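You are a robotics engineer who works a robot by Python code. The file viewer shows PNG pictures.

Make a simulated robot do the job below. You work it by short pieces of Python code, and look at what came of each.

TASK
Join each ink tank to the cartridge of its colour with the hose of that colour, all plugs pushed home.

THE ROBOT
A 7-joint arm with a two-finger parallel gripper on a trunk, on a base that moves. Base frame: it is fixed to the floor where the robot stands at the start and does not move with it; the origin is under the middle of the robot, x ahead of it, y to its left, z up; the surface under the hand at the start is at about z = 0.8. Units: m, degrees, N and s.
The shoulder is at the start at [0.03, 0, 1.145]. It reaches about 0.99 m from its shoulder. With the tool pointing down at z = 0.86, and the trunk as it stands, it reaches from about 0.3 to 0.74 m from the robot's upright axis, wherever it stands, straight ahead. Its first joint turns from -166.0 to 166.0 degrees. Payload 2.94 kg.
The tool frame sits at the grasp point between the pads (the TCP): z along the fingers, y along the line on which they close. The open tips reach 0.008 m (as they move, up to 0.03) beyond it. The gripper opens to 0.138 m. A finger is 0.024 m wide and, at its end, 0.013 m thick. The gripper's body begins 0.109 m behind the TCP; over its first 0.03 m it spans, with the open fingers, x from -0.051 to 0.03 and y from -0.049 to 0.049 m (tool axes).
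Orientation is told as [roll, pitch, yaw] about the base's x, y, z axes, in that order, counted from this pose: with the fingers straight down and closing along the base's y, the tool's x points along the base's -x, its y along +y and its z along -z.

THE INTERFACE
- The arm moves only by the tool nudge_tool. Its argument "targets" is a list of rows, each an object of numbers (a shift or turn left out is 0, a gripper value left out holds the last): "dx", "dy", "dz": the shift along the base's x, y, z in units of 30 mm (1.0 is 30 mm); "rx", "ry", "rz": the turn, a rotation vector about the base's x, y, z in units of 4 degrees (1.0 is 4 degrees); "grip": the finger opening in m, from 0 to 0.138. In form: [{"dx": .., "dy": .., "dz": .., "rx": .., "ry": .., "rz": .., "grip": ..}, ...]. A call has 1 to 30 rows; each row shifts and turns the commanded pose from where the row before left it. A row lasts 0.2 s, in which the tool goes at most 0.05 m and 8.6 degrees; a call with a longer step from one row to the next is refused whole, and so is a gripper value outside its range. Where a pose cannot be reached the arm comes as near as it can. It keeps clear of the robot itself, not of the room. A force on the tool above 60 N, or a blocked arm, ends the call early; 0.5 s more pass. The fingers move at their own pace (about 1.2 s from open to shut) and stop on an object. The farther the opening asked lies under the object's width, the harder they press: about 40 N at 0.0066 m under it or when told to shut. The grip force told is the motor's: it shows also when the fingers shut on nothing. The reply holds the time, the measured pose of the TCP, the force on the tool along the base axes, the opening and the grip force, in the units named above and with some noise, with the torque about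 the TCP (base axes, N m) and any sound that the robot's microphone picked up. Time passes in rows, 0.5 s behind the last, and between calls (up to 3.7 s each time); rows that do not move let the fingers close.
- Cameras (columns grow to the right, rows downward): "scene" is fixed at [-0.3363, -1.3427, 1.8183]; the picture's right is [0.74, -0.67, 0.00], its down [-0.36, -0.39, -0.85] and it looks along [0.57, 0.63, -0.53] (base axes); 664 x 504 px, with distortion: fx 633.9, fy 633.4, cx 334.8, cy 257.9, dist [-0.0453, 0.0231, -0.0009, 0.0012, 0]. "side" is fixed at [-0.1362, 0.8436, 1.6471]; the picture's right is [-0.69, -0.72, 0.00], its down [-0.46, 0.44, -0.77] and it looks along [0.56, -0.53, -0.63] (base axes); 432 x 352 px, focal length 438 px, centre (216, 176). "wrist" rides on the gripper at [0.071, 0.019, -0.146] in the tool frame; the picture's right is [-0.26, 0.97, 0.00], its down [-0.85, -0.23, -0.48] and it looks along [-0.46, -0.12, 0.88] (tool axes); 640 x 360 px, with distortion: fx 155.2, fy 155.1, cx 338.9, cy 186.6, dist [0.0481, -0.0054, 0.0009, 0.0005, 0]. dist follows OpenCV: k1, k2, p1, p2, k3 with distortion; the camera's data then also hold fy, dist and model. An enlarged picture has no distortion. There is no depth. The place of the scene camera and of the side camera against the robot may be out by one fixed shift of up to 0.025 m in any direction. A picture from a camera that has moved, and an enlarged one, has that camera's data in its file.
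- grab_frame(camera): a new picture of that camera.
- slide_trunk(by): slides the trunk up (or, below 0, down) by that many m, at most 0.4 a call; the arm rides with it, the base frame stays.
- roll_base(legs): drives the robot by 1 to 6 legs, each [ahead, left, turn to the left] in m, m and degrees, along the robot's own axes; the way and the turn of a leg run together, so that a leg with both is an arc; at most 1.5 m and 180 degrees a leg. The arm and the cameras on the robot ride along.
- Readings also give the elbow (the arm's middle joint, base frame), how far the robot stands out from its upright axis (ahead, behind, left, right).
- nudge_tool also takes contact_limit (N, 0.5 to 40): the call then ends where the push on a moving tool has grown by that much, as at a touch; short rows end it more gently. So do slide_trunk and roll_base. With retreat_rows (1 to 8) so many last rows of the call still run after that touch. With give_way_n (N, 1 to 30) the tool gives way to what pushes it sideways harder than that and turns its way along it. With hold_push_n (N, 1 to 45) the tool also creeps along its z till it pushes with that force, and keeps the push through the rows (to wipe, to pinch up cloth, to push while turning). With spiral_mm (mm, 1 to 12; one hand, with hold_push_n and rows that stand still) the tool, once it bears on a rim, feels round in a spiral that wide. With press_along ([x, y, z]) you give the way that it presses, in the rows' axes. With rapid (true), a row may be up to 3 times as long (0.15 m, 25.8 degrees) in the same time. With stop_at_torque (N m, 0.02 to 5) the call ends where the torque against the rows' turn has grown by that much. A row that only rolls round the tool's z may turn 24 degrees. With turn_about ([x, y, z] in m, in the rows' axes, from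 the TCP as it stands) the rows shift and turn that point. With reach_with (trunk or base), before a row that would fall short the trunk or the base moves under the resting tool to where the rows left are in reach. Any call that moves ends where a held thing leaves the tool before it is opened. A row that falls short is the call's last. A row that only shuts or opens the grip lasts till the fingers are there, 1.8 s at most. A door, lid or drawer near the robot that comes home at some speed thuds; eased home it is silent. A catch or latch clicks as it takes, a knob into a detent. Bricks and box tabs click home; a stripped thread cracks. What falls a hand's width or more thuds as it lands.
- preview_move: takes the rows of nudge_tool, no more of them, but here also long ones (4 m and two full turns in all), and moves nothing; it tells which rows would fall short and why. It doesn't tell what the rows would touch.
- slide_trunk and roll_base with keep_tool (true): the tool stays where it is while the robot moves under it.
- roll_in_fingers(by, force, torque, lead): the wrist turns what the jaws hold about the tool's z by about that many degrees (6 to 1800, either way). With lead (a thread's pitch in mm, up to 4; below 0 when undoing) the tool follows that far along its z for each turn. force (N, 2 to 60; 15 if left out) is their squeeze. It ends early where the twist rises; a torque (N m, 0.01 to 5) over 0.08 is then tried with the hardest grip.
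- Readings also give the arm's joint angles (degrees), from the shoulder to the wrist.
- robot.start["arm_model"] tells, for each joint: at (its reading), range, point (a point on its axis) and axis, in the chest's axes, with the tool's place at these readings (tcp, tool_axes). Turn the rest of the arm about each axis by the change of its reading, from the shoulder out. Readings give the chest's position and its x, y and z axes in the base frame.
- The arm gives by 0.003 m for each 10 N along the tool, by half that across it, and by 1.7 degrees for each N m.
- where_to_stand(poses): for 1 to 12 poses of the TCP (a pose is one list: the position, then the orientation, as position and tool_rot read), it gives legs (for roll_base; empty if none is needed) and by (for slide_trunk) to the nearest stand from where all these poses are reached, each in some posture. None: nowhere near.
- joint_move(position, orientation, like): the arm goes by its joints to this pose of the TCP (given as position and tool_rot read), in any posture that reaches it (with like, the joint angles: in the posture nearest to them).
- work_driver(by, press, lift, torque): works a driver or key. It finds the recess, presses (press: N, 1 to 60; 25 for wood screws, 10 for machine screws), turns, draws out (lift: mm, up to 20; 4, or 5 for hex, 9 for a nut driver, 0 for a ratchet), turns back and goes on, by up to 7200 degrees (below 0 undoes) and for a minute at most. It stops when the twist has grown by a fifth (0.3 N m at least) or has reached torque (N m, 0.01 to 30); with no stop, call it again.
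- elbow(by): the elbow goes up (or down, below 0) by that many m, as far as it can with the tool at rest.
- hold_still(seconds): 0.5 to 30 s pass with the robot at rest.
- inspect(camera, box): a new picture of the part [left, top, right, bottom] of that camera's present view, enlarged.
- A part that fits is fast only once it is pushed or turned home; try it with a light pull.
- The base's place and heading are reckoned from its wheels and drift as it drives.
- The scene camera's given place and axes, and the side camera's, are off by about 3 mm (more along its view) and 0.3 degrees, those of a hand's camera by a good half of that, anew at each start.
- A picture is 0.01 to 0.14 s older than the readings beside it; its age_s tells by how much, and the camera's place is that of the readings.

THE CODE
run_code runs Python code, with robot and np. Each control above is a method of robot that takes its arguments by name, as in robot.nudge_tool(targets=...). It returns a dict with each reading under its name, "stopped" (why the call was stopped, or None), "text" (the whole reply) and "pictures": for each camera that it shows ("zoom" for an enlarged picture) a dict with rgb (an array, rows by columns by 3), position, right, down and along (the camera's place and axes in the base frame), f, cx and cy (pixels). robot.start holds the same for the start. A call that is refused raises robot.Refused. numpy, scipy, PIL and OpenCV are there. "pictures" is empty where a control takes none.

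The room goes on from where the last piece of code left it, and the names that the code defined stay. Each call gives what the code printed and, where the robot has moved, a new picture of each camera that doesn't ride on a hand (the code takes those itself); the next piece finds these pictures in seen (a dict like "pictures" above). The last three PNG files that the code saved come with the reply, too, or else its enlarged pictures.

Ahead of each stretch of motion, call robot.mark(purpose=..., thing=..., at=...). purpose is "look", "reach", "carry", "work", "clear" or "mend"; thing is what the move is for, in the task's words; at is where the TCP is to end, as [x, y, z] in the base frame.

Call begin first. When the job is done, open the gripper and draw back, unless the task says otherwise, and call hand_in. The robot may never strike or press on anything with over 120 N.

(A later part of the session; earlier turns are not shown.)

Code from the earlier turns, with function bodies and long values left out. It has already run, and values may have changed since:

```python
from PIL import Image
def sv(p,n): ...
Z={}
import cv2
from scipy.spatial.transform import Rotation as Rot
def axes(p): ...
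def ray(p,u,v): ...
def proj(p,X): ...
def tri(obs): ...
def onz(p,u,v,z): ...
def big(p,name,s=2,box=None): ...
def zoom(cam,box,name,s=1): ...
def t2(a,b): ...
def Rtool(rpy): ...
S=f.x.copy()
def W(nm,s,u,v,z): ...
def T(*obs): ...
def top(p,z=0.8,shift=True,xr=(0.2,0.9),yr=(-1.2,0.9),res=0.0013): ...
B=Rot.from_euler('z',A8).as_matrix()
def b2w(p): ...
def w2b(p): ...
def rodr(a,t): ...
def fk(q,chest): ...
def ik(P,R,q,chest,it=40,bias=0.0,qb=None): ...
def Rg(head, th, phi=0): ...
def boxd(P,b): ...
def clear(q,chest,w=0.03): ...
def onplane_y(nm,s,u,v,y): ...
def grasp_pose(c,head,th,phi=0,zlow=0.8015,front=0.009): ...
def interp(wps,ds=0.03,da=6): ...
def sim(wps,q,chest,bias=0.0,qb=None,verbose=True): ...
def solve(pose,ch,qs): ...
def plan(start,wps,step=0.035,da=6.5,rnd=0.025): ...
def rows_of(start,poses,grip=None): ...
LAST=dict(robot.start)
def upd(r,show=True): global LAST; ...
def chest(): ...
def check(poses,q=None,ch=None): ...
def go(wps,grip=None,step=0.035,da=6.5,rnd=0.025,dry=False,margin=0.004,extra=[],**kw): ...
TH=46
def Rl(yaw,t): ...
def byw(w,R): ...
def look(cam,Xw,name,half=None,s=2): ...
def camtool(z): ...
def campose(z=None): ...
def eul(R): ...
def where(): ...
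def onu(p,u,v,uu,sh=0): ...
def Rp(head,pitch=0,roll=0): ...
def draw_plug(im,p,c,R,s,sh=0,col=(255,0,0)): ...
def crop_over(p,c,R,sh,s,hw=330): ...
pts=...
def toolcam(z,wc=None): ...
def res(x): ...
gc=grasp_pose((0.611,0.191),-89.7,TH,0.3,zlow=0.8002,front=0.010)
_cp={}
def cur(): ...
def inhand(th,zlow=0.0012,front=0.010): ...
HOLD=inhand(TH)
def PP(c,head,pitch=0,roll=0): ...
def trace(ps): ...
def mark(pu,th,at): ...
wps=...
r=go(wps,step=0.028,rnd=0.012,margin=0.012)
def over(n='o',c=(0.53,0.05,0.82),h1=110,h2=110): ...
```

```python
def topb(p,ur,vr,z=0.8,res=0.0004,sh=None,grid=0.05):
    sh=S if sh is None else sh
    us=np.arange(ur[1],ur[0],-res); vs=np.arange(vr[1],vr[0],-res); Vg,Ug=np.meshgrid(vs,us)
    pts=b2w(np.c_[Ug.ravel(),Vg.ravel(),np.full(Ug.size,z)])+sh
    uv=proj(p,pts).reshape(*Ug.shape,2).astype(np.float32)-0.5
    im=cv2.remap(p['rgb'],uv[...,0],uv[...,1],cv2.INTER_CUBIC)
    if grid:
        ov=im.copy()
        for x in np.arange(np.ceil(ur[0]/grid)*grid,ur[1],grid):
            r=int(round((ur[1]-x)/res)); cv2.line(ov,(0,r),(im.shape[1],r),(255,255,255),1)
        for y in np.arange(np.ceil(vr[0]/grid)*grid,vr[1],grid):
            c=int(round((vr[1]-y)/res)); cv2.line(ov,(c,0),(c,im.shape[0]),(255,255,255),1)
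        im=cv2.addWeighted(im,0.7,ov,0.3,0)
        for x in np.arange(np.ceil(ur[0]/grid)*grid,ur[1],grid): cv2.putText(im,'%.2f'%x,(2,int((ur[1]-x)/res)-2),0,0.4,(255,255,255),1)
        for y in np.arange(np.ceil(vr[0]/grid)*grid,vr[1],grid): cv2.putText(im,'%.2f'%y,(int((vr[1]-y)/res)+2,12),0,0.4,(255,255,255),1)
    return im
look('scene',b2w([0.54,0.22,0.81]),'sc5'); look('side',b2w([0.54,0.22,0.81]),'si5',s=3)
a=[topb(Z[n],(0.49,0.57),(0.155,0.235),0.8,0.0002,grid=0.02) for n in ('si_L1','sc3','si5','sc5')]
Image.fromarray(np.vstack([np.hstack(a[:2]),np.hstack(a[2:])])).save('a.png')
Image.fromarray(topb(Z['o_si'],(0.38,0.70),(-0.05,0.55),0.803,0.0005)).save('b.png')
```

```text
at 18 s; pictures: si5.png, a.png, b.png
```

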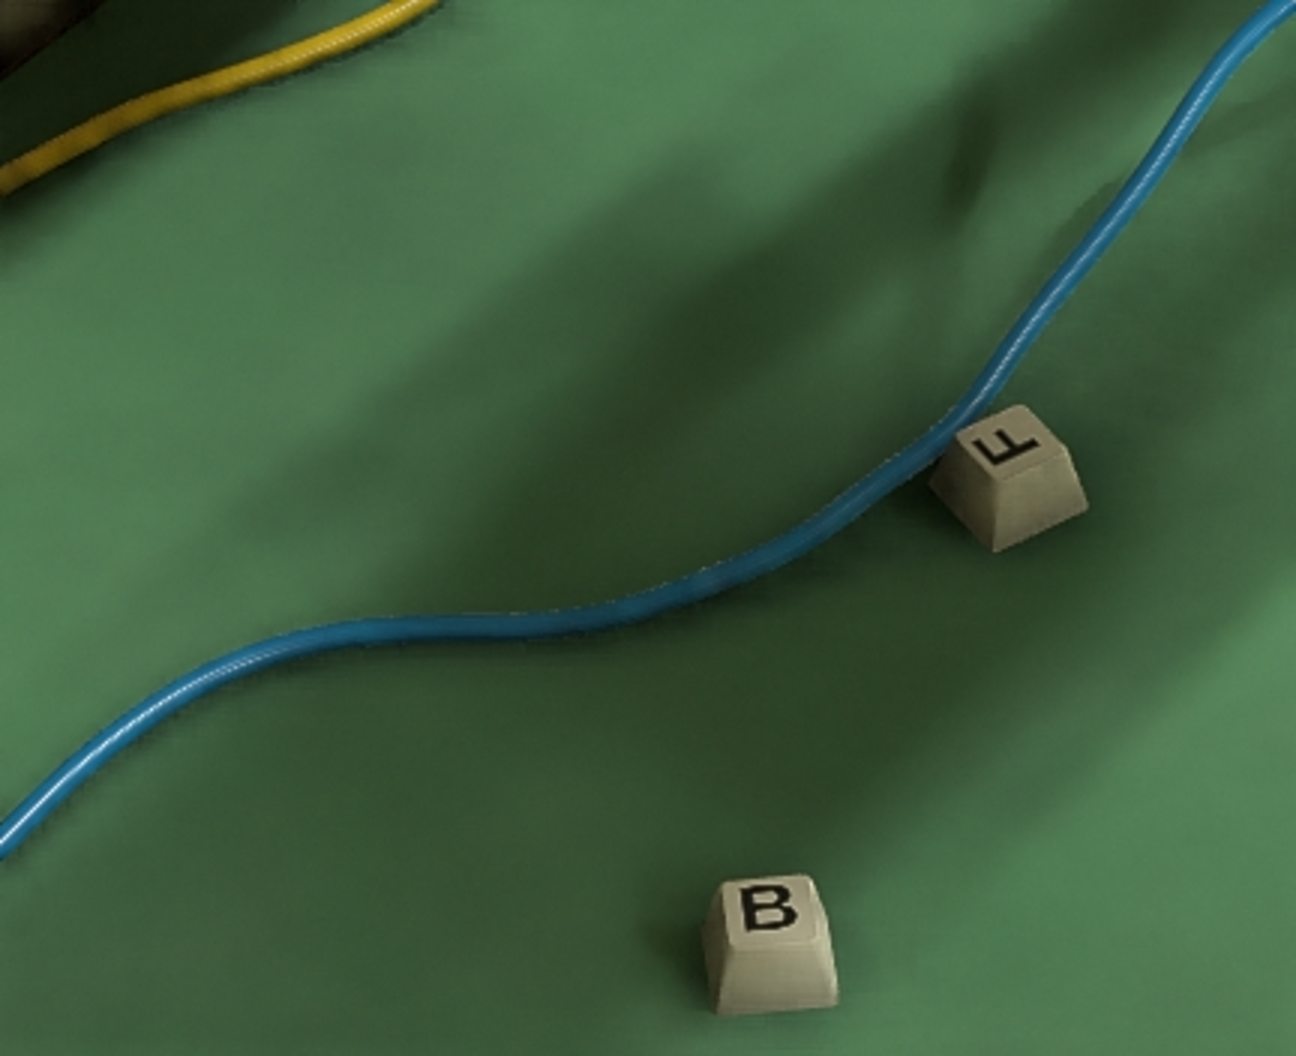

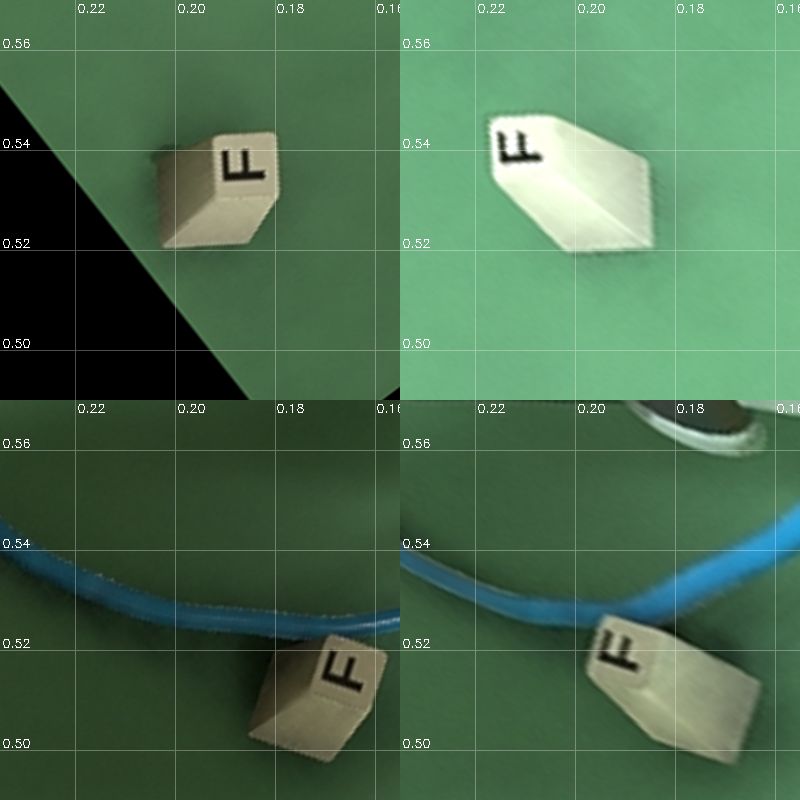

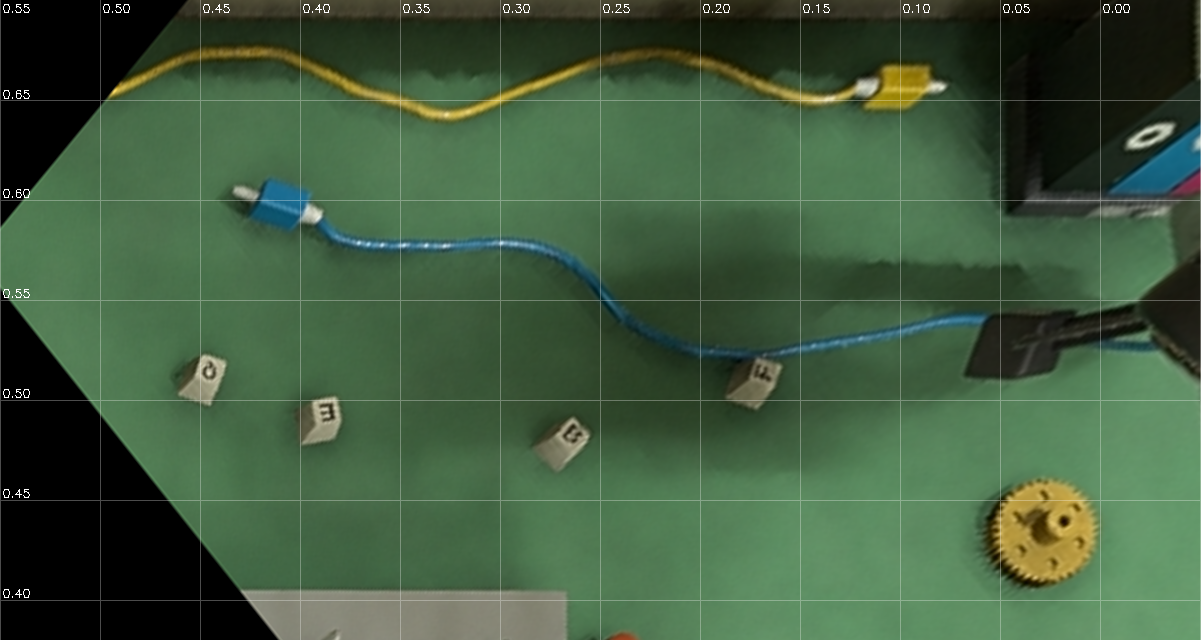

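```python
from scipy.interpolate import splprep,splev
import copy,time
def skew(v):
    K=np.zeros(v.shape[:-1]+(3,3)); K[...,0,1]=-v[...,2];K[...,0,2]=v[...,1];K[...,1,0]=v[...,2];K[...,1,2]=-v[...,0];K[...,2,0]=-v[...,1];K[...,2,1]=v[...,0]; return K
KEYS={'F':(0.509,0.1745),'B':(0.4775,0.27),'E':(0.487,0.392),'Q':(0.508,0.45),'A':(0.4255,-0.1307),'M':(0.4185,-0.195),'P':(0.5475,-0.3234)}
CYL=[(0.5195,-0.1035,0.0245,0.808),(0.5195,-0.1035,0.0105,0.816),(0.513,-0.2255,0.026,0.808),(0.513,-0.2255,0.0105,0.816),(0.4315,0.029,0.026,0.808),(0.4315,0.029,0.008,0.816)]
OB=[([0.592,-0.094,0.7],[0.68,0.046,0.81]),([0.597,-0.088,0.7],[0.672,0.04,0.923]),([0.592,-0.296,0.7],[0.68,-0.152,0.826]),([0.597,-0.288,0.7],[0.68,-0.16,0.881]),([0.40,-0.66,0.7],[0.517,-0.345,0.826]),([0.6934,-2,0.7],[1,2,2]),([0.625,-0.328,0.7],[0.67,-0.322,0.832])]
def sdf(X):
    D=[X[:,2]-0.8]; G=[np.tile([0,0,1.],(len(X),1))]
    for lo,hi in OB:
        c=(np.array(lo)+hi)/2; h=(np.array(hi)-lo)/2; d=np.abs(X-c)-h; sg=np.sign(X-c); dp=np.maximum(d,0); n=np.linalg.norm(dp,axis=1)
        g=np.where(n[:,None]>0,dp/np.maximum(n,1e-9)[:,None],np.eye(3)[d.argmax(1)])*sg; D.append(n+np.minimum(d.max(1),0)); G.append(g)
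    for u,v,r,zt in CYL:
        e=X[:,:2]-[u,v]; rr=np.linalg.norm(e,axis=1)+1e-9; d=np.c_[rr-r,X[:,2]-zt]; dp=np.maximum(d,0); n=np.linalg.norm(dp,axis=1)
        g2=np.where(n[:,None]>0,dp/np.maximum(n,1e-9)[:,None],np.eye(2)[d.argmax(1)]); D.append(n+np.minimum(d.max(1),0)); G.append(np.c_[e/rr[:,None]*g2[:,:1],g2[:,1]])
    return np.array(D),np.array(G)
class Hose:
    # bench frame; body 0 = plug A, 1..N links, N+1 = plug B; frames have x running from A to B; forces in units of hose weight per metre
    def __init__(s,pts,hA,hB,Lg=0.068,mp=0.25,kt=0.8,N=20):
        tck,_=splprep(np.array(pts).T,s=len(pts)*0.0008**2); X=np.array(splev(np.linspace(0,1,500),tck)).T
        a=np.r_[0,np.cumsum(np.linalg.norm(np.diff(X,axis=0),axis=1))]; X=np.array([np.interp(np.linspace(0,a[-1],N+1),a,X[:,k]) for k in range(2)]).T
        d=np.diff(X,axis=0); ang=np.r_[np.radians(hA+180),np.arctan2(d[:,1],d[:,0]),np.radians(hB)]
        s.l=np.r_[0.021,np.linalg.norm(d,axis=1),0.021]; s.R=Rot.from_euler('z',ang[:,None]).as_matrix(); s.N=N
        s.x0=np.r_[X[0],0.8065]-0.021*s.R[0][:,0]; s.rest=s.R[:-1].transpose(0,2,1)@s.R[1:]
        s.k=Lg**3/s.l[1]*np.array([kt,1,1]); bi=[];lp=[];rad=[];w=[]
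        for i in range(1,N+1):
            for t in (0.25,0.75): bi.append(i);lp.append([t*s.l[i],0,0]);rad.append(0.002);w.append(s.l[i]/2)
        for i,c,sg in ((0,0,-1),(N+1,0.021,1)):
            for x in(-0.01,0.01):
                for y in(-0.0055,0.0055):
                    for z in(-0.0055,0.0055): bi.append(i);lp.append([c+x,y,z]);rad.append(0.001);w.append(mp/8)
            bi.append(i);lp.append([c+sg*0.022,0,0]);rad.append(0.002);w.append(0)
        s.bi=np.array(bi);s.lp=np.array(lp);s.rad=np.array(rad);s.w=np.array(w); s.fix={}; s.Nf=None; s.mu=0.7
    def geo(s,x0,R):
        d=R[:,:,0]*s.l[:,None]; o=x0+np.vstack([np.zeros(3),np.cumsum(d,0)]); r=np.einsum('nij,nj->ni',R[s.bi],s.lp); return o[s.bi]+r,d,r,o
    def pts(s): return s.geo(s.x0,s.R)[0]
    def plug(s,e):
        o=s.geo(s.x0,s.R)[3]; return (o[0],s.R[0]@np.diag([-1,-1,1.])) if e=='A' else (o[-1],s.R[-1])
    def hold(s,e,c,Rq):
        if e=='A': m=s.bi==0; s.fix[e]=(m,c+s.lp[m]@(Rq@np.diag([-1,-1,1.])).T)
        else: m=s.bi==s.N+1; s.fix[e]=(m,c+(s.lp[m]-[0.021,0,0])@Rq.T)
    def step(s,its=14):
        kc=60.;kf=300.;eps=2e-4; Xp=s.pts(); n=s.N+2; free=np.ones(len(Xp),bool)
        for m,_ in s.fix.values(): free&=~m
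        def ev(x0,R,Nf):
            X,d,r,o=s.geo(x0,R); F=R[:-1]@s.rest; e=Rot.from_matrix(F.transpose(0,2,1)@R[1:]).as_rotvec()
            D,G=sdf(X); pen=np.maximum(s.rad-D,0)*free; sl=np.sqrt(((X-Xp)[:,:2]**2).sum(1)+eps**2)
            En=0.5*(s.k*e*e).sum()+(s.w*X[:,2]).sum()+0.5*kc*(pen**2).sum()+(s.mu*Nf*sl).sum()+sum(0.5*kf*((X[m]-t)**2).sum() for m,t in s.fix.values())
            return En,X,d,r,F,e,pen,G,sl
        if s.Nf is None: s.Nf=s.w.copy()
        for it in range(its):
            En,X,d,r,F,e,pen,G,sl=ev(s.x0,s.R,s.Nf)
            g=np.zeros_like(X); g[:,2]=s.w; g-=kc*np.einsum('on,oni->ni',pen,G); Hp=kc*np.einsum('on,oni,onj->nij',(pen>0)*1.,G,G)+0.02*np.eye(3)
            c=s.mu*s.Nf/sl; g[:,:2]+=c[:,None]*(X-Xp)[:,:2]; Hp[:,0,0]+=c; Hp[:,1,1]+=c
            for m,t in s.fix.values(): g[m]+=kf*(X[m]-t); Hp[m]+=kf*np.eye(3)
            A=(np.arange(n)[None,:]<s.bi[:,None])[:,:,None]*d[None]; A[np.arange(len(X)),s.bi]=r
            J=np.concatenate([np.tile(np.eye(3),(len(X),1,1)),(-skew(A)).transpose(0,2,1,3).reshape(len(X),3,3*n)],2)
            Jf=J.reshape(-1,3*n+3); gr=Jf.T@g.ravel(); H=Jf.T@(Hp@J).reshape(-1,3*n+3)
            for i in range(n-1):
                K=F[i]@np.diag(s.k)@F[i].T; t=F[i]@((np.eye(3)+0.5*skew(e[i]))@(s.k*e[i])); a=slice(3+3*i,6+3*i); b=slice(6+3*i,9+3*i)
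                gr[b]+=t;gr[a]-=t;H[a,a]+=K;H[b,b]+=K;H[a,b]-=K;H[b,a]-=K
            dx=-np.linalg.solve(H+1e-3*np.eye(len(H)),gr)
            for al in (1.5,1,0.5,0.2,0.07,0.02):
                x0=s.x0+al*dx[:3]; R=Rot.from_rotvec(al*dx[3:].reshape(-1,3)).as_matrix()@s.R; o=ev(x0,R,s.Nf)
                if o[0]<En: s.x0,s.R=x0,R; pen,G=o[6],o[7]; break
            if it>=its//2: s.Nf=0.7*s.Nf+0.3*np.minimum(kc*(pen*np.maximum(G[...,2],0)).sum(0),0.3)
    def keyd(s):
        X=s.pts(); o={}
        for k,c in KEYS.items():
            d=np.c_[np.linalg.norm(X[:,:2]-c,axis=1)-0.011,X[:,2]-0.812]; o[k]=(np.linalg.norm(np.maximum(d,0),axis=1)+np.minimum(d.max(1),0)-s.rad).min()
        return o
    def run(s,e,path,ds=0.008,da=4):
        hist=[]; md={}
        for c,Rq,last in interp([s.plug(e)]+list(path),ds,da):
            s.hold(e,c,Rq); s.step()
            for k,v in s.keyd().items(): md[k]=min(md.get(k,9),v)
            hist.append(s.geo(s.x0,s.R)[3])
        return hist,{k:round(float(v),3) for k,v in md.items() if v<0.04}
def Q(c,head,pitch=0,roll=0): return np.array(c,float),B.T@Rp(head,pitch,roll)
def drawh(p,H,s,sh=None,col=(255,0,0),im=None):
    im=cv2.resize(p['rgb'],None,fx=s,fy=s,interpolation=cv2.INTER_CUBIC) if im is None else im
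    uv=proj(p,b2w(H)+(S if sh is None else sh))*s; cv2.polylines(im,[np.int32(uv)],False,col,1,cv2.LINE_AA); return im
cpts=np.array([w2b(W('c',1,u,v,0.802))[:2] for u,v in pts])[::-1]; cpts[0]=[0.6105,0.213]; cpts[-1]=[0.611,0.616]
t=time.time(); ims=[None,None]; HS={}
for Lg,col in ((0.06,(255,0,0)),(0.075,(255,255,255)),(0.095,(255,0,255))):
    h=Hose(cpts,-90,90,Lg=Lg); h.step(30)
    hist,md=h.run('A',[Q([0.607,0.185,0.816],-89,2,1),Q([0.595,0.155,0.824],-85,7,6),Q([0.55,0.05,0.838],-74,8,14),Q([0.514,-0.02,0.861],-67.5,4,10)]); HS[Lg]=h
    print(Lg,md,h.plug('B')[0],time.time()-t)
    ims=[drawh(Z['o_sc'],hist[-1],2,col=col,im=ims[0]),drawh(Z['o_si'],hist[-1],3,col=col,im=ims[1])]
Image.fromarray(ims[0]).save('a.png');Image.fromarray(ims[1]).save('b.png')
```

```text
0.06 {'F': 0.015} [ 0.6481 -0.1029  0.8053] 2.0449156761169434
0.075 {'F': -0.006, 'B': 0.035} [0.5819 0.0565 0.8052] 4.002594232559204
0.095 {'F': -0.01, 'B': -0.009} [0.3368 0.2362 0.8053] 5.880575895309448
at 18 s; pictures: a.png, b.png
```

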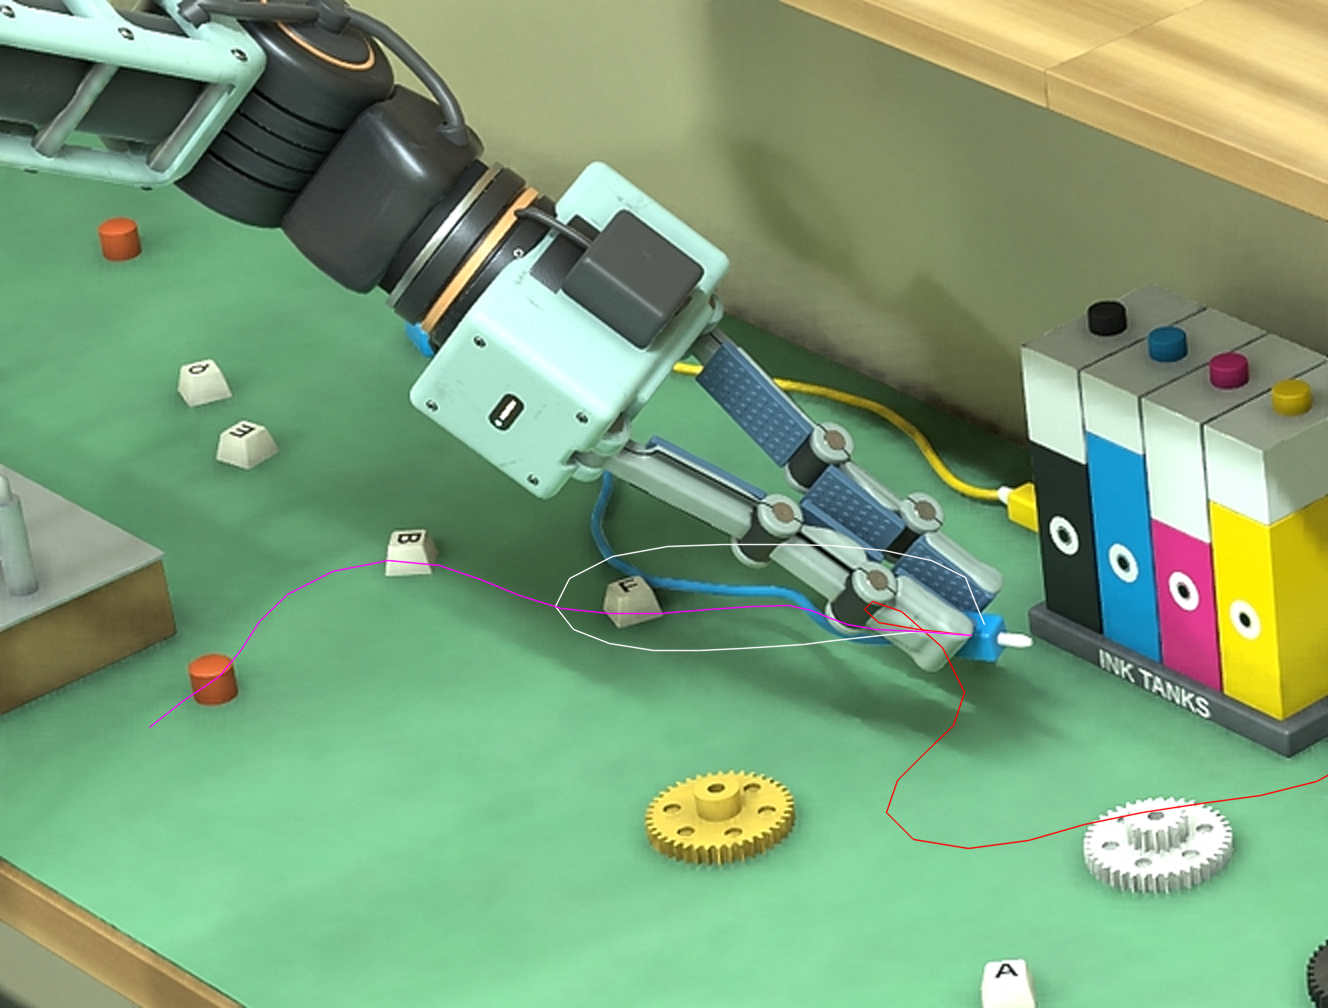

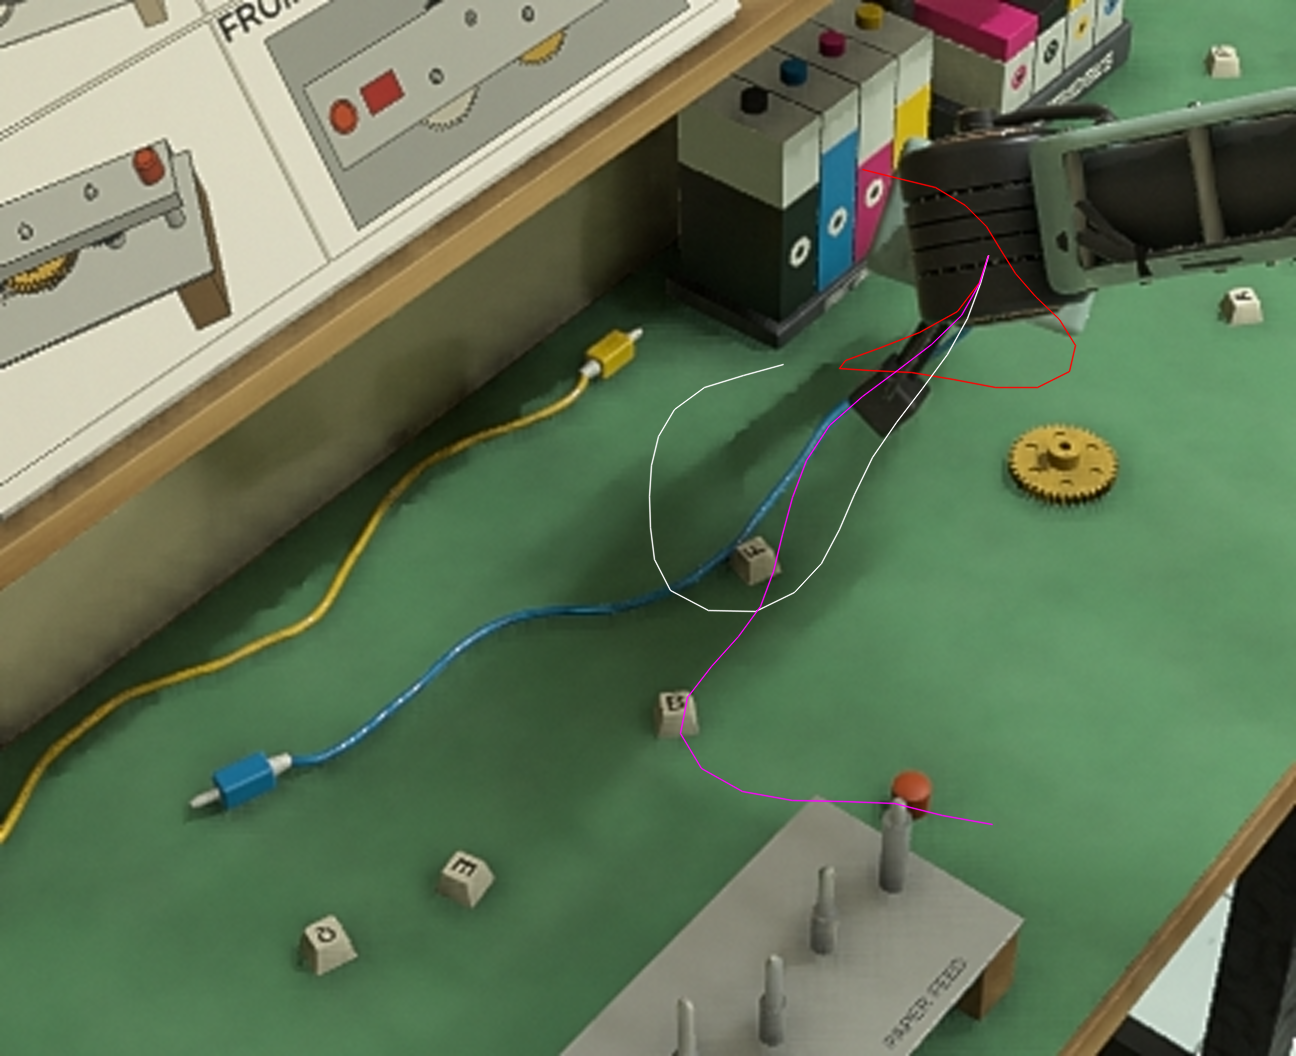

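```python
def _hold(s,e,c,Rq):
    if e=='A': s.nextA=(np.array(c),Rq@np.diag([-1,-1,1.]))
    else: m=s.bi==s.N+1; s.fix[e]=(m,c+(s.lp[m]-[0.021,0,0])@Rq.T)
def _step(s,its=16):
    kc=40.;kf=30.;eps=1e-4; Xp=s.pts(); n=s.N+2; free=s.bi>0
    if getattr(s,'nextA',None) is not None: s.x0=s.nextA[0]; s.R=s.R.copy(); s.R[0]=s.nextA[1]; s.nextA=None
    for m,_ in s.fix.values(): free=free&~m
    def ev(R,Nf):
        X,d,r,o=s.geo(s.x0,R); F=R[:-1]@s.rest; e=Rot.from_matrix(F.transpose(0,2,1)@R[1:]).as_rotvec()
        D,G=sdf(X); pen=np.maximum(s.rad-D,0)*free; sl=np.sqrt(((X-Xp)[:,:2]**2).sum(1)+eps**2)
        En=0.5*(s.k*e*e).sum()+(s.w*X[:,2]).sum()+0.5*kc*(pen**2).sum()+(s.mu*Nf*sl).sum()+sum(0.5*kf*((X[m]-t)**2).sum() for m,t in s.fix.values())
        return En,X,d,r,F,e,pen,G,sl,D
    if s.Nf is None: s.Nf=s.w*free
    for it in range(its):
        En,X,d,r,F,e,pen,G,sl,D=ev(s.R,s.Nf)
        g=np.zeros_like(X); g[:,2]=s.w; g-=kc*np.einsum('on,oni->ni',pen,G); act=np.clip(1-(D-s.rad)/0.001,0,1)**2*free
        Hp=kc*np.einsum('on,oni,onj->nij',act,G,G)+0.01*np.eye(3)
        c=s.mu*s.Nf/sl; g[:,:2]+=c[:,None]*(X-Xp)[:,:2]; c=s.mu*s.Nf/np.maximum(sl,0.004*0.5**it); Hp[:,0,0]+=c; Hp[:,1,1]+=c
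        for m,t in s.fix.values(): g[m]+=kf*(X[m]-t); Hp[m]+=kf*np.eye(3)
        A=(np.arange(n)[None,:]<s.bi[:,None])[:,:,None]*d[None]; A[np.arange(len(X)),s.bi]=r
        J=(-skew(A)).transpose(0,2,1,3).reshape(len(X),3,3*n)
        Jf=J.reshape(-1,3*n); gr=Jf.T@g.ravel(); H=Jf.T@(Hp@J).reshape(-1,3*n); geo=np.maximum(-np.einsum('pni,pi->n',A,g),0)
        for i in range(n-1):
            K=F[i]@np.diag(s.k)@F[i].T; t=F[i]@((np.eye(3)+0.5*skew(e[i]))@(s.k*e[i])); a=slice(3*i,3+3*i); b=slice(3+3*i,6+3*i); tx=s.R[i+1][:,0]
            gr[b]+=t;gr[a]-=t;H[a,a]+=K;H[b,b]+=K+geo[i+1]*(np.eye(3)-np.outer(tx,tx));H[a,b]-=K;H[b,a]-=K
        dx=np.r_[0,0,0,-np.linalg.solve(H[3:,3:]+1e-4*np.eye(3*n-3),gr[3:])]; dx*=min(1,0.15/(np.abs(dx).max()+1e-12))
        for al in (1,0.5,0.2,0.07,0.02):
            R=Rot.from_rotvec(al*dx.reshape(-1,3)).as_matrix()@s.R; o=ev(R,s.Nf)
            if o[0]<En: s.R=R; pen,G=o[6],o[7]; break
        if it>=its//2: s.Nf=0.8*s.Nf+0.2*np.minimum(kc*(pen*np.maximum(G[...,2],0)).sum(0),0.2)
Hose.hold=_hold; Hose.step=_step
print(cpts.T)
t=time.time(); ims=[None,None]; HS={}
path1=[Q([0.607,0.185,0.816],-89,2,1),Q([0.595,0.155,0.824],-85,7,6),Q([0.55,0.05,0.838],-74,8,14),Q([0.514,-0.02,0.861],-67.5,4,10)]
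for Lg,col in ((0.06,(255,0,0)),(0.075,(255,255,255)),(0.095,(255,0,255))):
    h=Hose(cpts,-90,90,Lg=Lg); h.step(30); print(h.plug('A')[0],h.plug('B')[0])
    hist,md=h.run('A',path1); HS[Lg]=h
    print(Lg,md,h.plug('B')[0],time.time()-t)
    ims=[drawh(Z['o_sc'],hist[-1],2,col=col,im=ims[0]),drawh(Z['o_si'],hist[-1],3,col=col,im=ims[1])]
Image.fromarray(ims[0]).save('a.png');Image.fromarray(ims[1]).save('b.png')
```

```text
[[0.6105 0.6094 0.6192 0.6316 0.6346 0.6206 0.6071 0.6025 0.6141 0.6319 0.6385 0.632  0.6185 0.6097 0.611 ]
 [0.213  0.2302 0.261  0.2935 0.3222 0.3598 0.3894 0.4224 0.4577 0.4865 0.5096 0.5357 0.5666 0.5992 0.616 ]]
[0.61   0.1923 0.8065] [0.6111 0.6369 0.8047]
0.06 {'F': 0.015} [0.595  0.4229 0.8048] 1.193596363067627
[0.61   0.1923 0.8065] [0.6111 0.6369 0.8047]
0.075 {'F': 0.01} [0.594  0.4203 0.8048] 2.4508519172668457
[0.61   0.1923 0.8065] [0.6111 0.6369 0.8047]
0.095 {'F': 0.002} [0.592  0.4171 0.8048] 3.735346794128418
at 18 s; pictures: a.png, b.png
```

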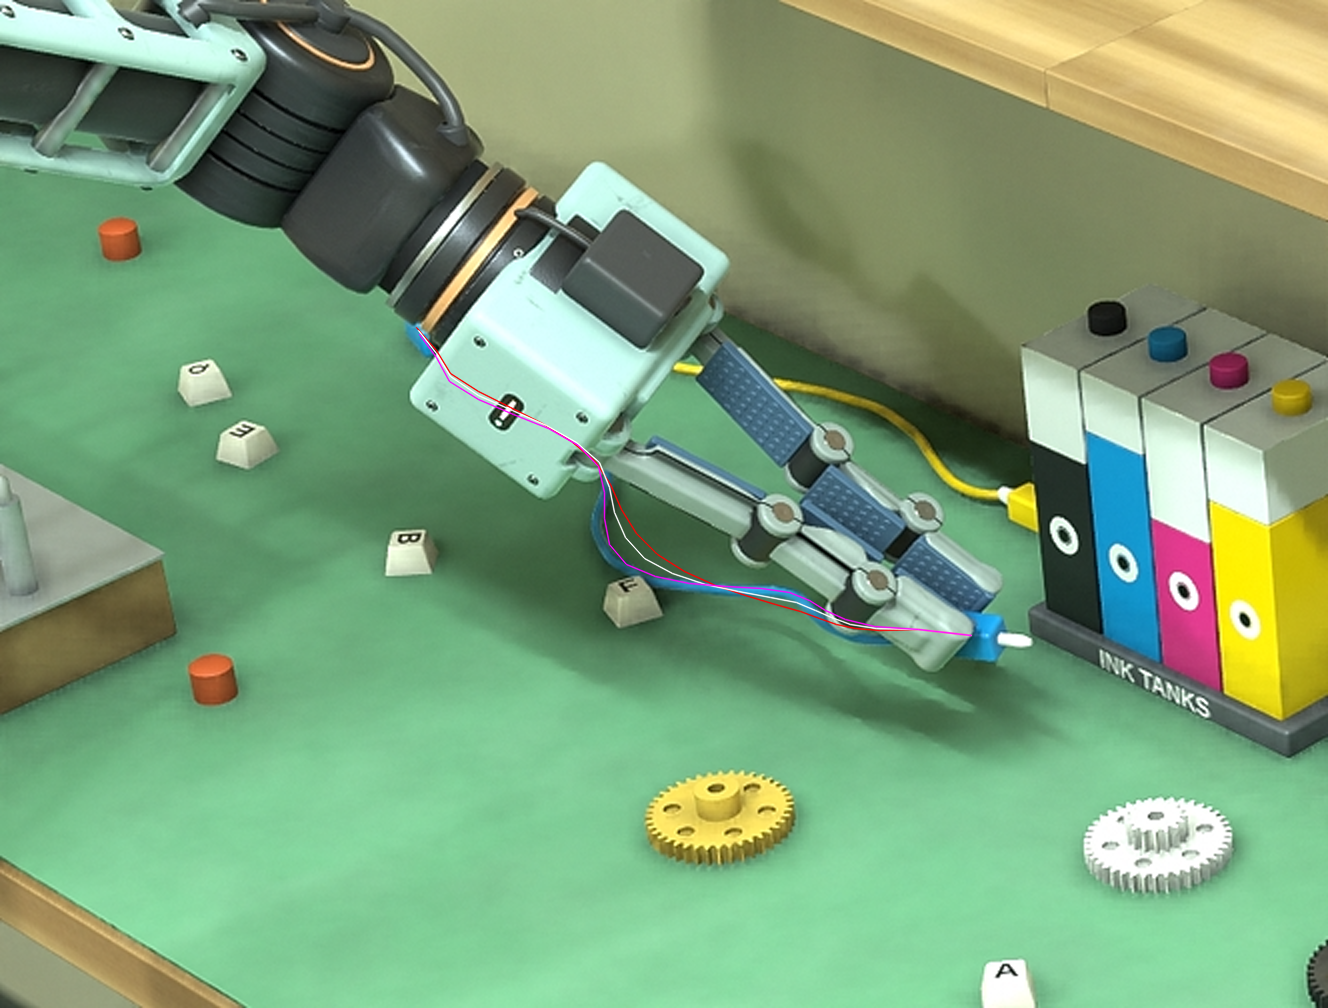

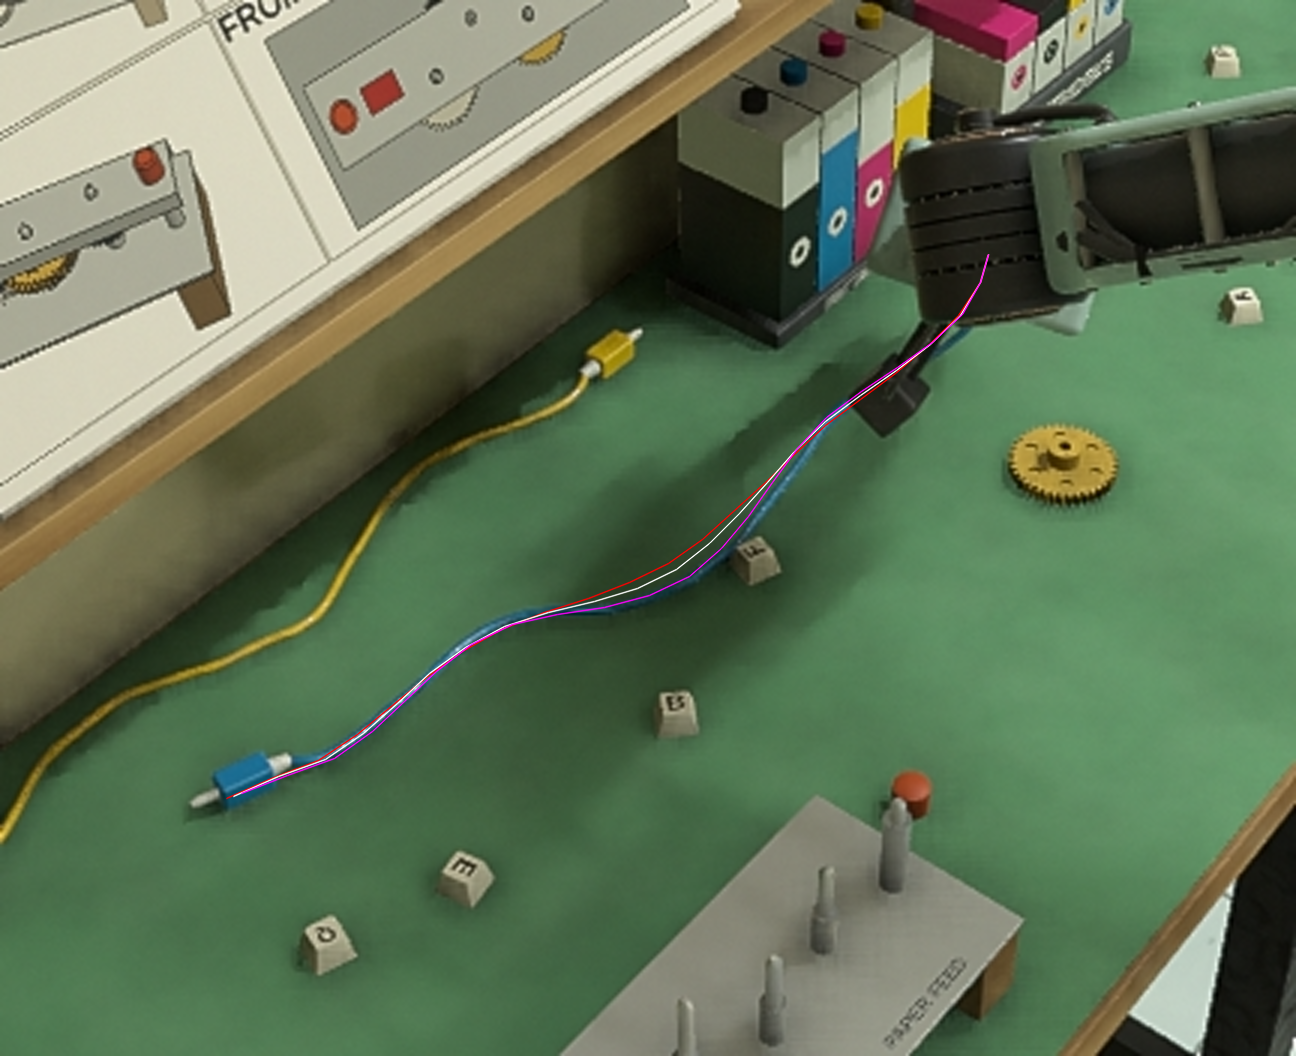

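```python
zoom('scene',[340,260,585,446],'sc_R',2)
def colmask(im,c):
    r,g,b=[im[...,i].astype(float) for i in range(3)]
    return np.clip({'c':b-g-5,'y':r-b-35,'m':r-g-10,'k':95-g}[c],0,None)
REST={}; ims=[]
for c,n,ur,va,vb,ua,ub in (('c','c',(0.58,0.645),0.213,0.616,0.6105,0.611),('y','c',(0.62,0.69),0.1262,0.5295,0.6536,0.6535),('m','sc_R',(0.54,0.64),-0.479,-0.8775,0.5857,0.578),('k','sc_R',(0.585,0.655),-0.618,-1.015,0.623,0.608)):
    vr=(min(va,vb),max(va,vb)); im=topb(Z[n],ur,vr,0.8025,0.0004,grid=0); m=colmask(im,c)
    us=ur[1]-np.arange(im.shape[0])*0.0004; vs=vr[1]-np.arange(im.shape[1])*0.0004; P_=[[ua,va]]
    for v in np.linspace(va,vb,41)[1:-1]:
        w=m[:,np.abs(vs-v)<0.002].sum(1)
        if w.sum()>300: P_.append([(w*us).sum()/w.sum(),v])
    P_.append([ub,vb]); REST[c]=np.array(P_)
    for u,v in P_: cv2.circle(im,(int((vr[1]-v)/0.0004),int((ur[1]-u)/0.0004)),2,(255,0,0),-1)
    ims.append(im[:,:990])
Image.fromarray(np.vstack(ims)).save('c.png')
obs_si=np.array([(295,761),(320,760),(345,745),(410,693),(470,641),(520,615),(580,610),(640,600),(700,573),(745,533),(790,473),(830,420),(950,345)])/3
obs_sc=np.array([(605,480),(596,520),(612,560),(660,584),(740,590),(790,596),(830,625),(870,638)])/2
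def dist_poly(P_,L):
    a=L[:-1][None];d=(L[1:]-L[:-1])[None]; t=np.clip(((P_[:,None]-a)*d).sum(2)/(d*d).sum(2),0,1); return np.linalg.norm(P_[:,None]-a-t[...,None]*d,axis=2).min(1)
for Lg in (0.07,0.08,0.09,0.1,0.115):
  for mp in (0.15,0.3,0.6):
    h=Hose(REST['c'],-90,90,Lg=Lg,mp=mp); h.step(30); hist,md=h.run('A',path1); HS[Lg,mp]=h
    e1=dist_poly(obs_si,proj(Z['o_si'],b2w(hist[-1])+S))/Z['o_si']['f']*1150; e2=dist_poly(obs_sc,proj(Z['o_sc'],b2w(hist[-1])+S))/Z['o_sc']['f']*2000
    print(Lg,mp,md,h.plug('B')[0],'rms mm %.1f %.1f'%(np.sqrt((e1**2).mean()),np.sqrt((e2**2).mean())))
print(w2b(W('o_si',3,244,781,0.8065)))
```

```text
0.07 0.15 {'F': 0.011} [0.5956 0.4174 0.8054] rms mm 4.3 6.3
0.07 0.3 {'F': 0.01} [0.5926 0.4208 0.8045] rms mm 4.5 5.2
0.07 0.6 {'F': 0.01} [0.59   0.4246 0.8029] rms mm 6.2 5.6
0.08 0.15 {'F': 0.007} [0.5947 0.4158 0.8053] rms mm 3.0 4.6
0.08 0.3 {'F': 0.007} [0.5918 0.4191 0.8045] rms mm 3.7 3.8
0.08 0.6 {'F': 0.007} [0.5894 0.423  0.8029] rms mm 5.7 4.7
0.09 0.15 {'F': 0.003} [0.5936 0.4144 0.8053] rms mm 1.9 2.8
0.09 0.3 {'F': 0.003} [0.5909 0.4175 0.8045] rms mm 3.3 2.7
0.09 0.6 {'F': 0.005} [0.5888 0.4213 0.8029] rms mm 5.4 4.0
0.1 0.15 {'F': -0.001} [0.5922 0.4132 0.8053] rms mm 1.8 1.6
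0.1 0.3 {'F': -0.0} [0.5898 0.4161 0.8045] rms mm 3.4 2.2
0.1 0.6 {'F': 0.002} [0.588  0.4197 0.8029] rms mm 5.3 3.7
0.115 0.15 {'F': -0.005} [0.5896 0.4117 0.8053] rms mm 4.0 2.7
0.115 0.3 {'F': -0.004} [0.5877 0.4142 0.8045] rms mm 4.9 3.2
0.115 0.6 {'F': -0.003} [0.5865 0.4175 0.8029] rms mm 5.8 4.0
[0.5952 0.4126 0.8065]
at 18 s; pictures: sc_R.png, c.png
```

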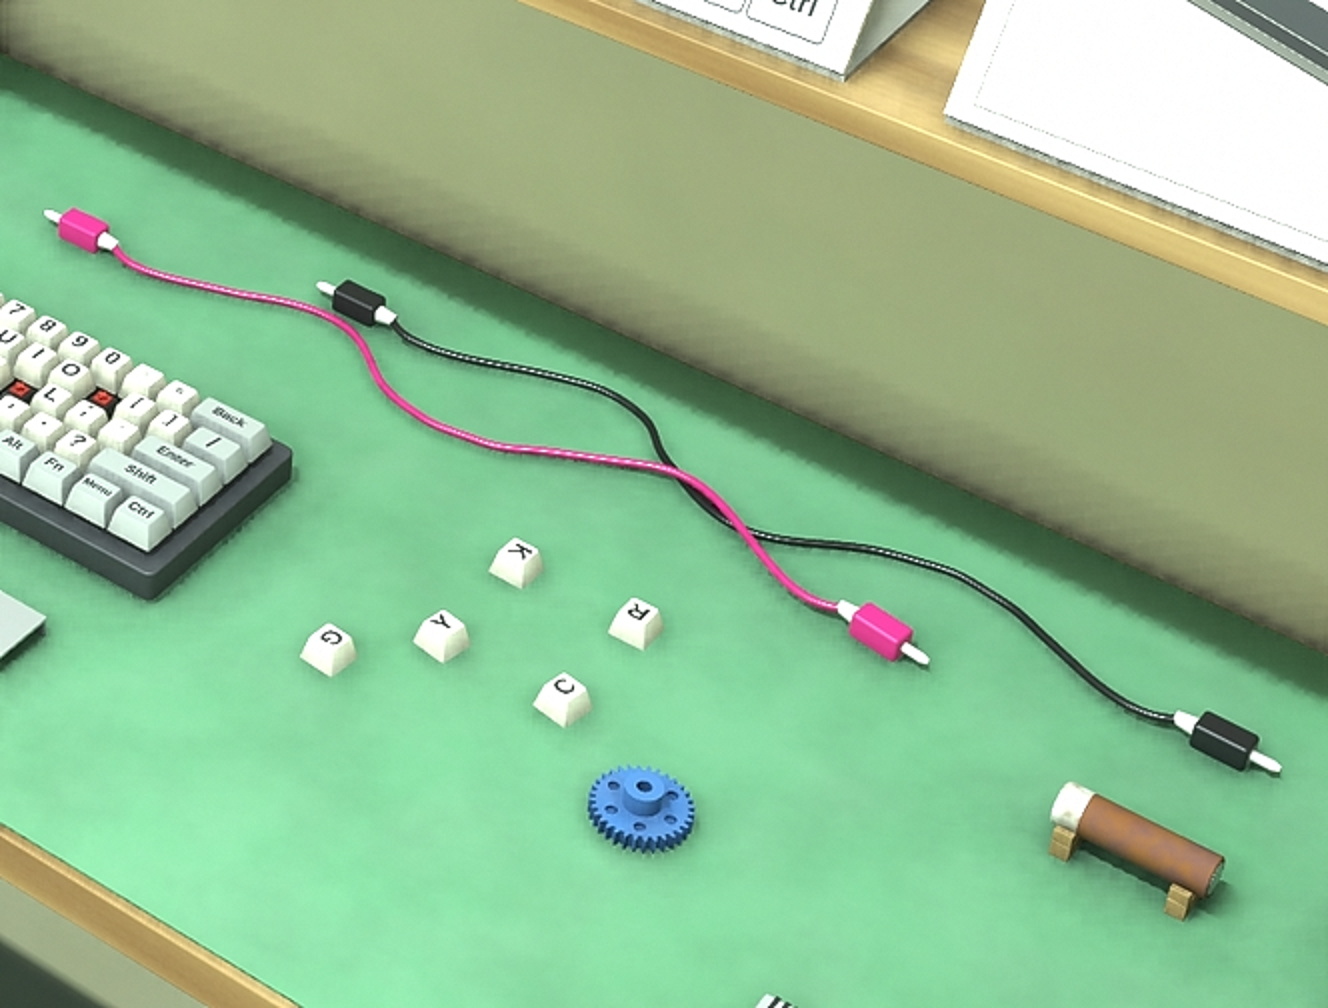

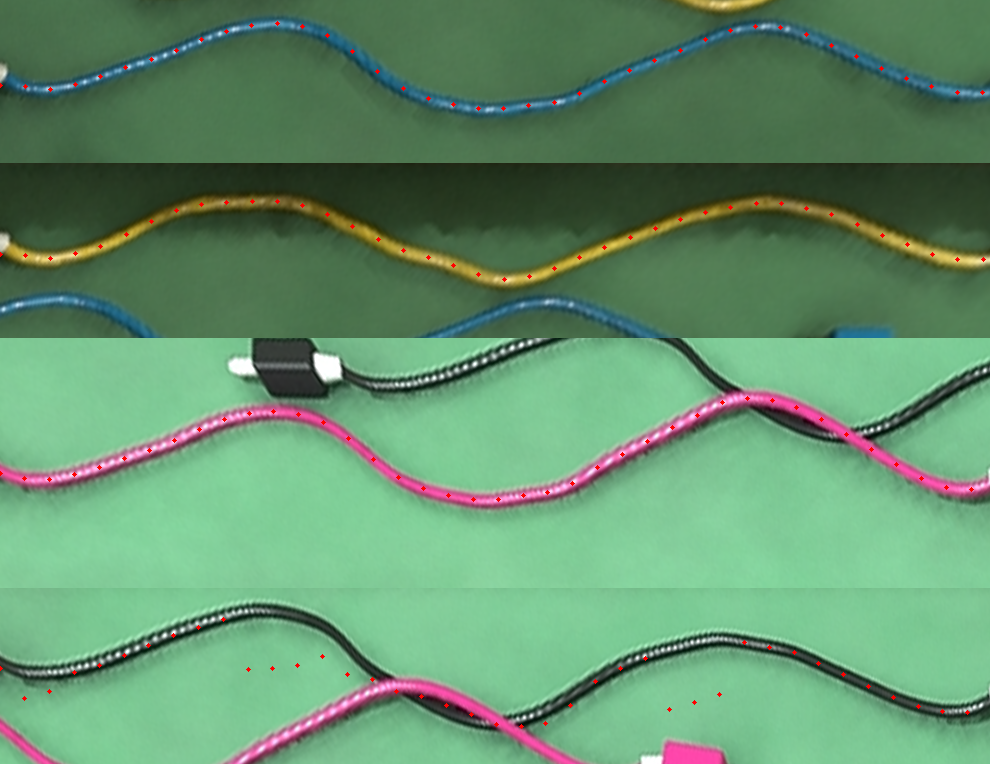

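```python
kp=[(25,672),(50,673),(100,664),(150,644),(200,625),(260,609),(320,625),(370,672),(430,706),(500,724),(550,711),(600,681),(650,654),(720,638),(790,651),(850,679),(900,700),(955,711),(980,705)]
REST['k']=np.array([[0.623,-0.618]]+[[0.655-(y-588)*0.0004,-0.618-x*0.0004] for x,y in kp]+[[0.608,-1.015]])
for n,uv in {'K':(517,565),'R':(636,625)}.items(): KEYS[n]=tuple(w2b(W('sc_R',2,*uv,0.804))[:2])
print(KEYS)
def plot(hists,ur=(0.25,0.70),vr=(-0.45,0.45),res=0.0009,every=3,others=[]):
    im=np.full((int((ur[1]-ur[0])/res),int((vr[1]-vr[0])/res),3),255,np.uint8); f=lambda u,v:(int((vr[1]-v)/res),int((ur[1]-u)/res))
    for x in np.arange(0.3,0.7,0.1): cv2.line(im,f(x,vr[1]),f(x,vr[0]),(235,235,235)); cv2.putText(im,'%.1f'%x,f(x,vr[1]),0,0.35,(0,0,0))
    for y in np.arange(np.ceil(vr[0]*10)/10,vr[1],0.1): cv2.line(im,f(ur[0],y),f(ur[1],y),(235,235,235)); cv2.putText(im,'%.1f'%y,f(ur[0]+0.003,y),0,0.35,(0,0,0))
    for lo,hi in OB: cv2.rectangle(im,f(lo[0],max(lo[1],-1.5)),f(hi[0],min(hi[1],1.5)),(90,90,90))
    for u,v,r,z in CYL: cv2.circle(im,f(u,v),int(r/res),(150,110,0))
    for k,c in KEYS.items(): cv2.circle(im,f(*c),int(0.011/res),(0,150,0),2)
    def dr(H,t,light):
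        for a,b in zip(H[:-1],H[1:]):
            low=(a[2]+b[2])/2<0.816; col=((255,150,150) if low else (170,190,255)) if light else ((220,0,0) if low else (0,0,220)); cv2.line(im,f(*a[:2]),f(*b[:2]),col,t,cv2.LINE_AA)
        cv2.circle(im,f(*H[-1][:2]),3,(0,0,0),1 if light else -1)
    for H in others: cv2.polylines(im,[np.int32([f(*a[:2]) for a in H])],False,(0,170,170),2)
    for hist in hists:
        for H in hist[::every]: dr(H,1,True)
    for hist in hists: dr(hist[-1],2,False)
    return im
def desc(h):
    c,R=h.plug('B'); return np.round(c,3),np.round(Rot.from_matrix(R).as_euler('ZYX',degrees=True))
HC=Hose(REST['c'],-90,90,Lg=0.097,mp=0.12); HC.step(30); HC.run('A',path1); print(desc(HC))
cands=[[Q([0.55,-0.03,0.88],-100,4,25),Q([0.55,-0.26,0.89],-95,4,25),Q([0.555,-0.272,0.86],0),Q([0.586,-0.272,0.849],0)],
[Q([0.55,-0.03,0.88],-100,4,25),Q([0.55,-0.33,0.90],-95,4,25),Q([0.55,-0.34,0.92],-30,0,0),Q([0.555,-0.272,0.86],0),Q([0.586,-0.272,0.849],0)],
[Q([0.55,-0.03,0.88],-100,4,25),Q([0.55,-0.25,0.90],-95,4,25),Q([0.49,-0.27,0.98],-60,-10,0),Q([0.50,-0.27,0.98],0,0,0),Q([0.555,-0.272,0.86],0),Q([0.586,-0.272,0.849],0)]]
ims=[]
for p_ in cands:
    h=copy.deepcopy(HC); h1,m1=h.run('A',p_[:1]); h2,m2=h.run('A',p_[1:]); print(m1,m2,desc(h)); ims.append(plot([h1+h2],ur=(0.33,0.70)))
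Image.fromarray(np.vstack(ims)).save('a.png')
```

```text
{'F': (0.509, 0.1745), 'B': (0.4775, 0.27), 'E': (0.487, 0.392), 'Q': (0.508, 0.45), 'A': (0.4255, -0.1307), 'M': (0.4185, -0.195), 'P': (0.5475, -0.3234), 'K': (np.float64(0.5154663809710872), np.float64(-0.7550724884399687)), 'R': (np.float64(0.5155222397643979), np.float64(-0.8145899402036556))}
(array([0.593, 0.413, 0.806]), array([72., -4., -4.]))
{'F': 0.002} {'F': 0.03} (array([0.573, 0.138, 0.805]), array([79., -4., -1.]))
{'F': 0.002} {'F': 0.03, 'M': 0.039} (array([0.571, 0.057, 0.805]), array([88., -3.,  1.]))
{'F': 0.002} {'F': 0.03, 'A': -0.007, 'M': 0.006} (array([0.545, 0.058, 0.805]), array([58., -3., -2.]))
at 18 s; pictures: a.png
```

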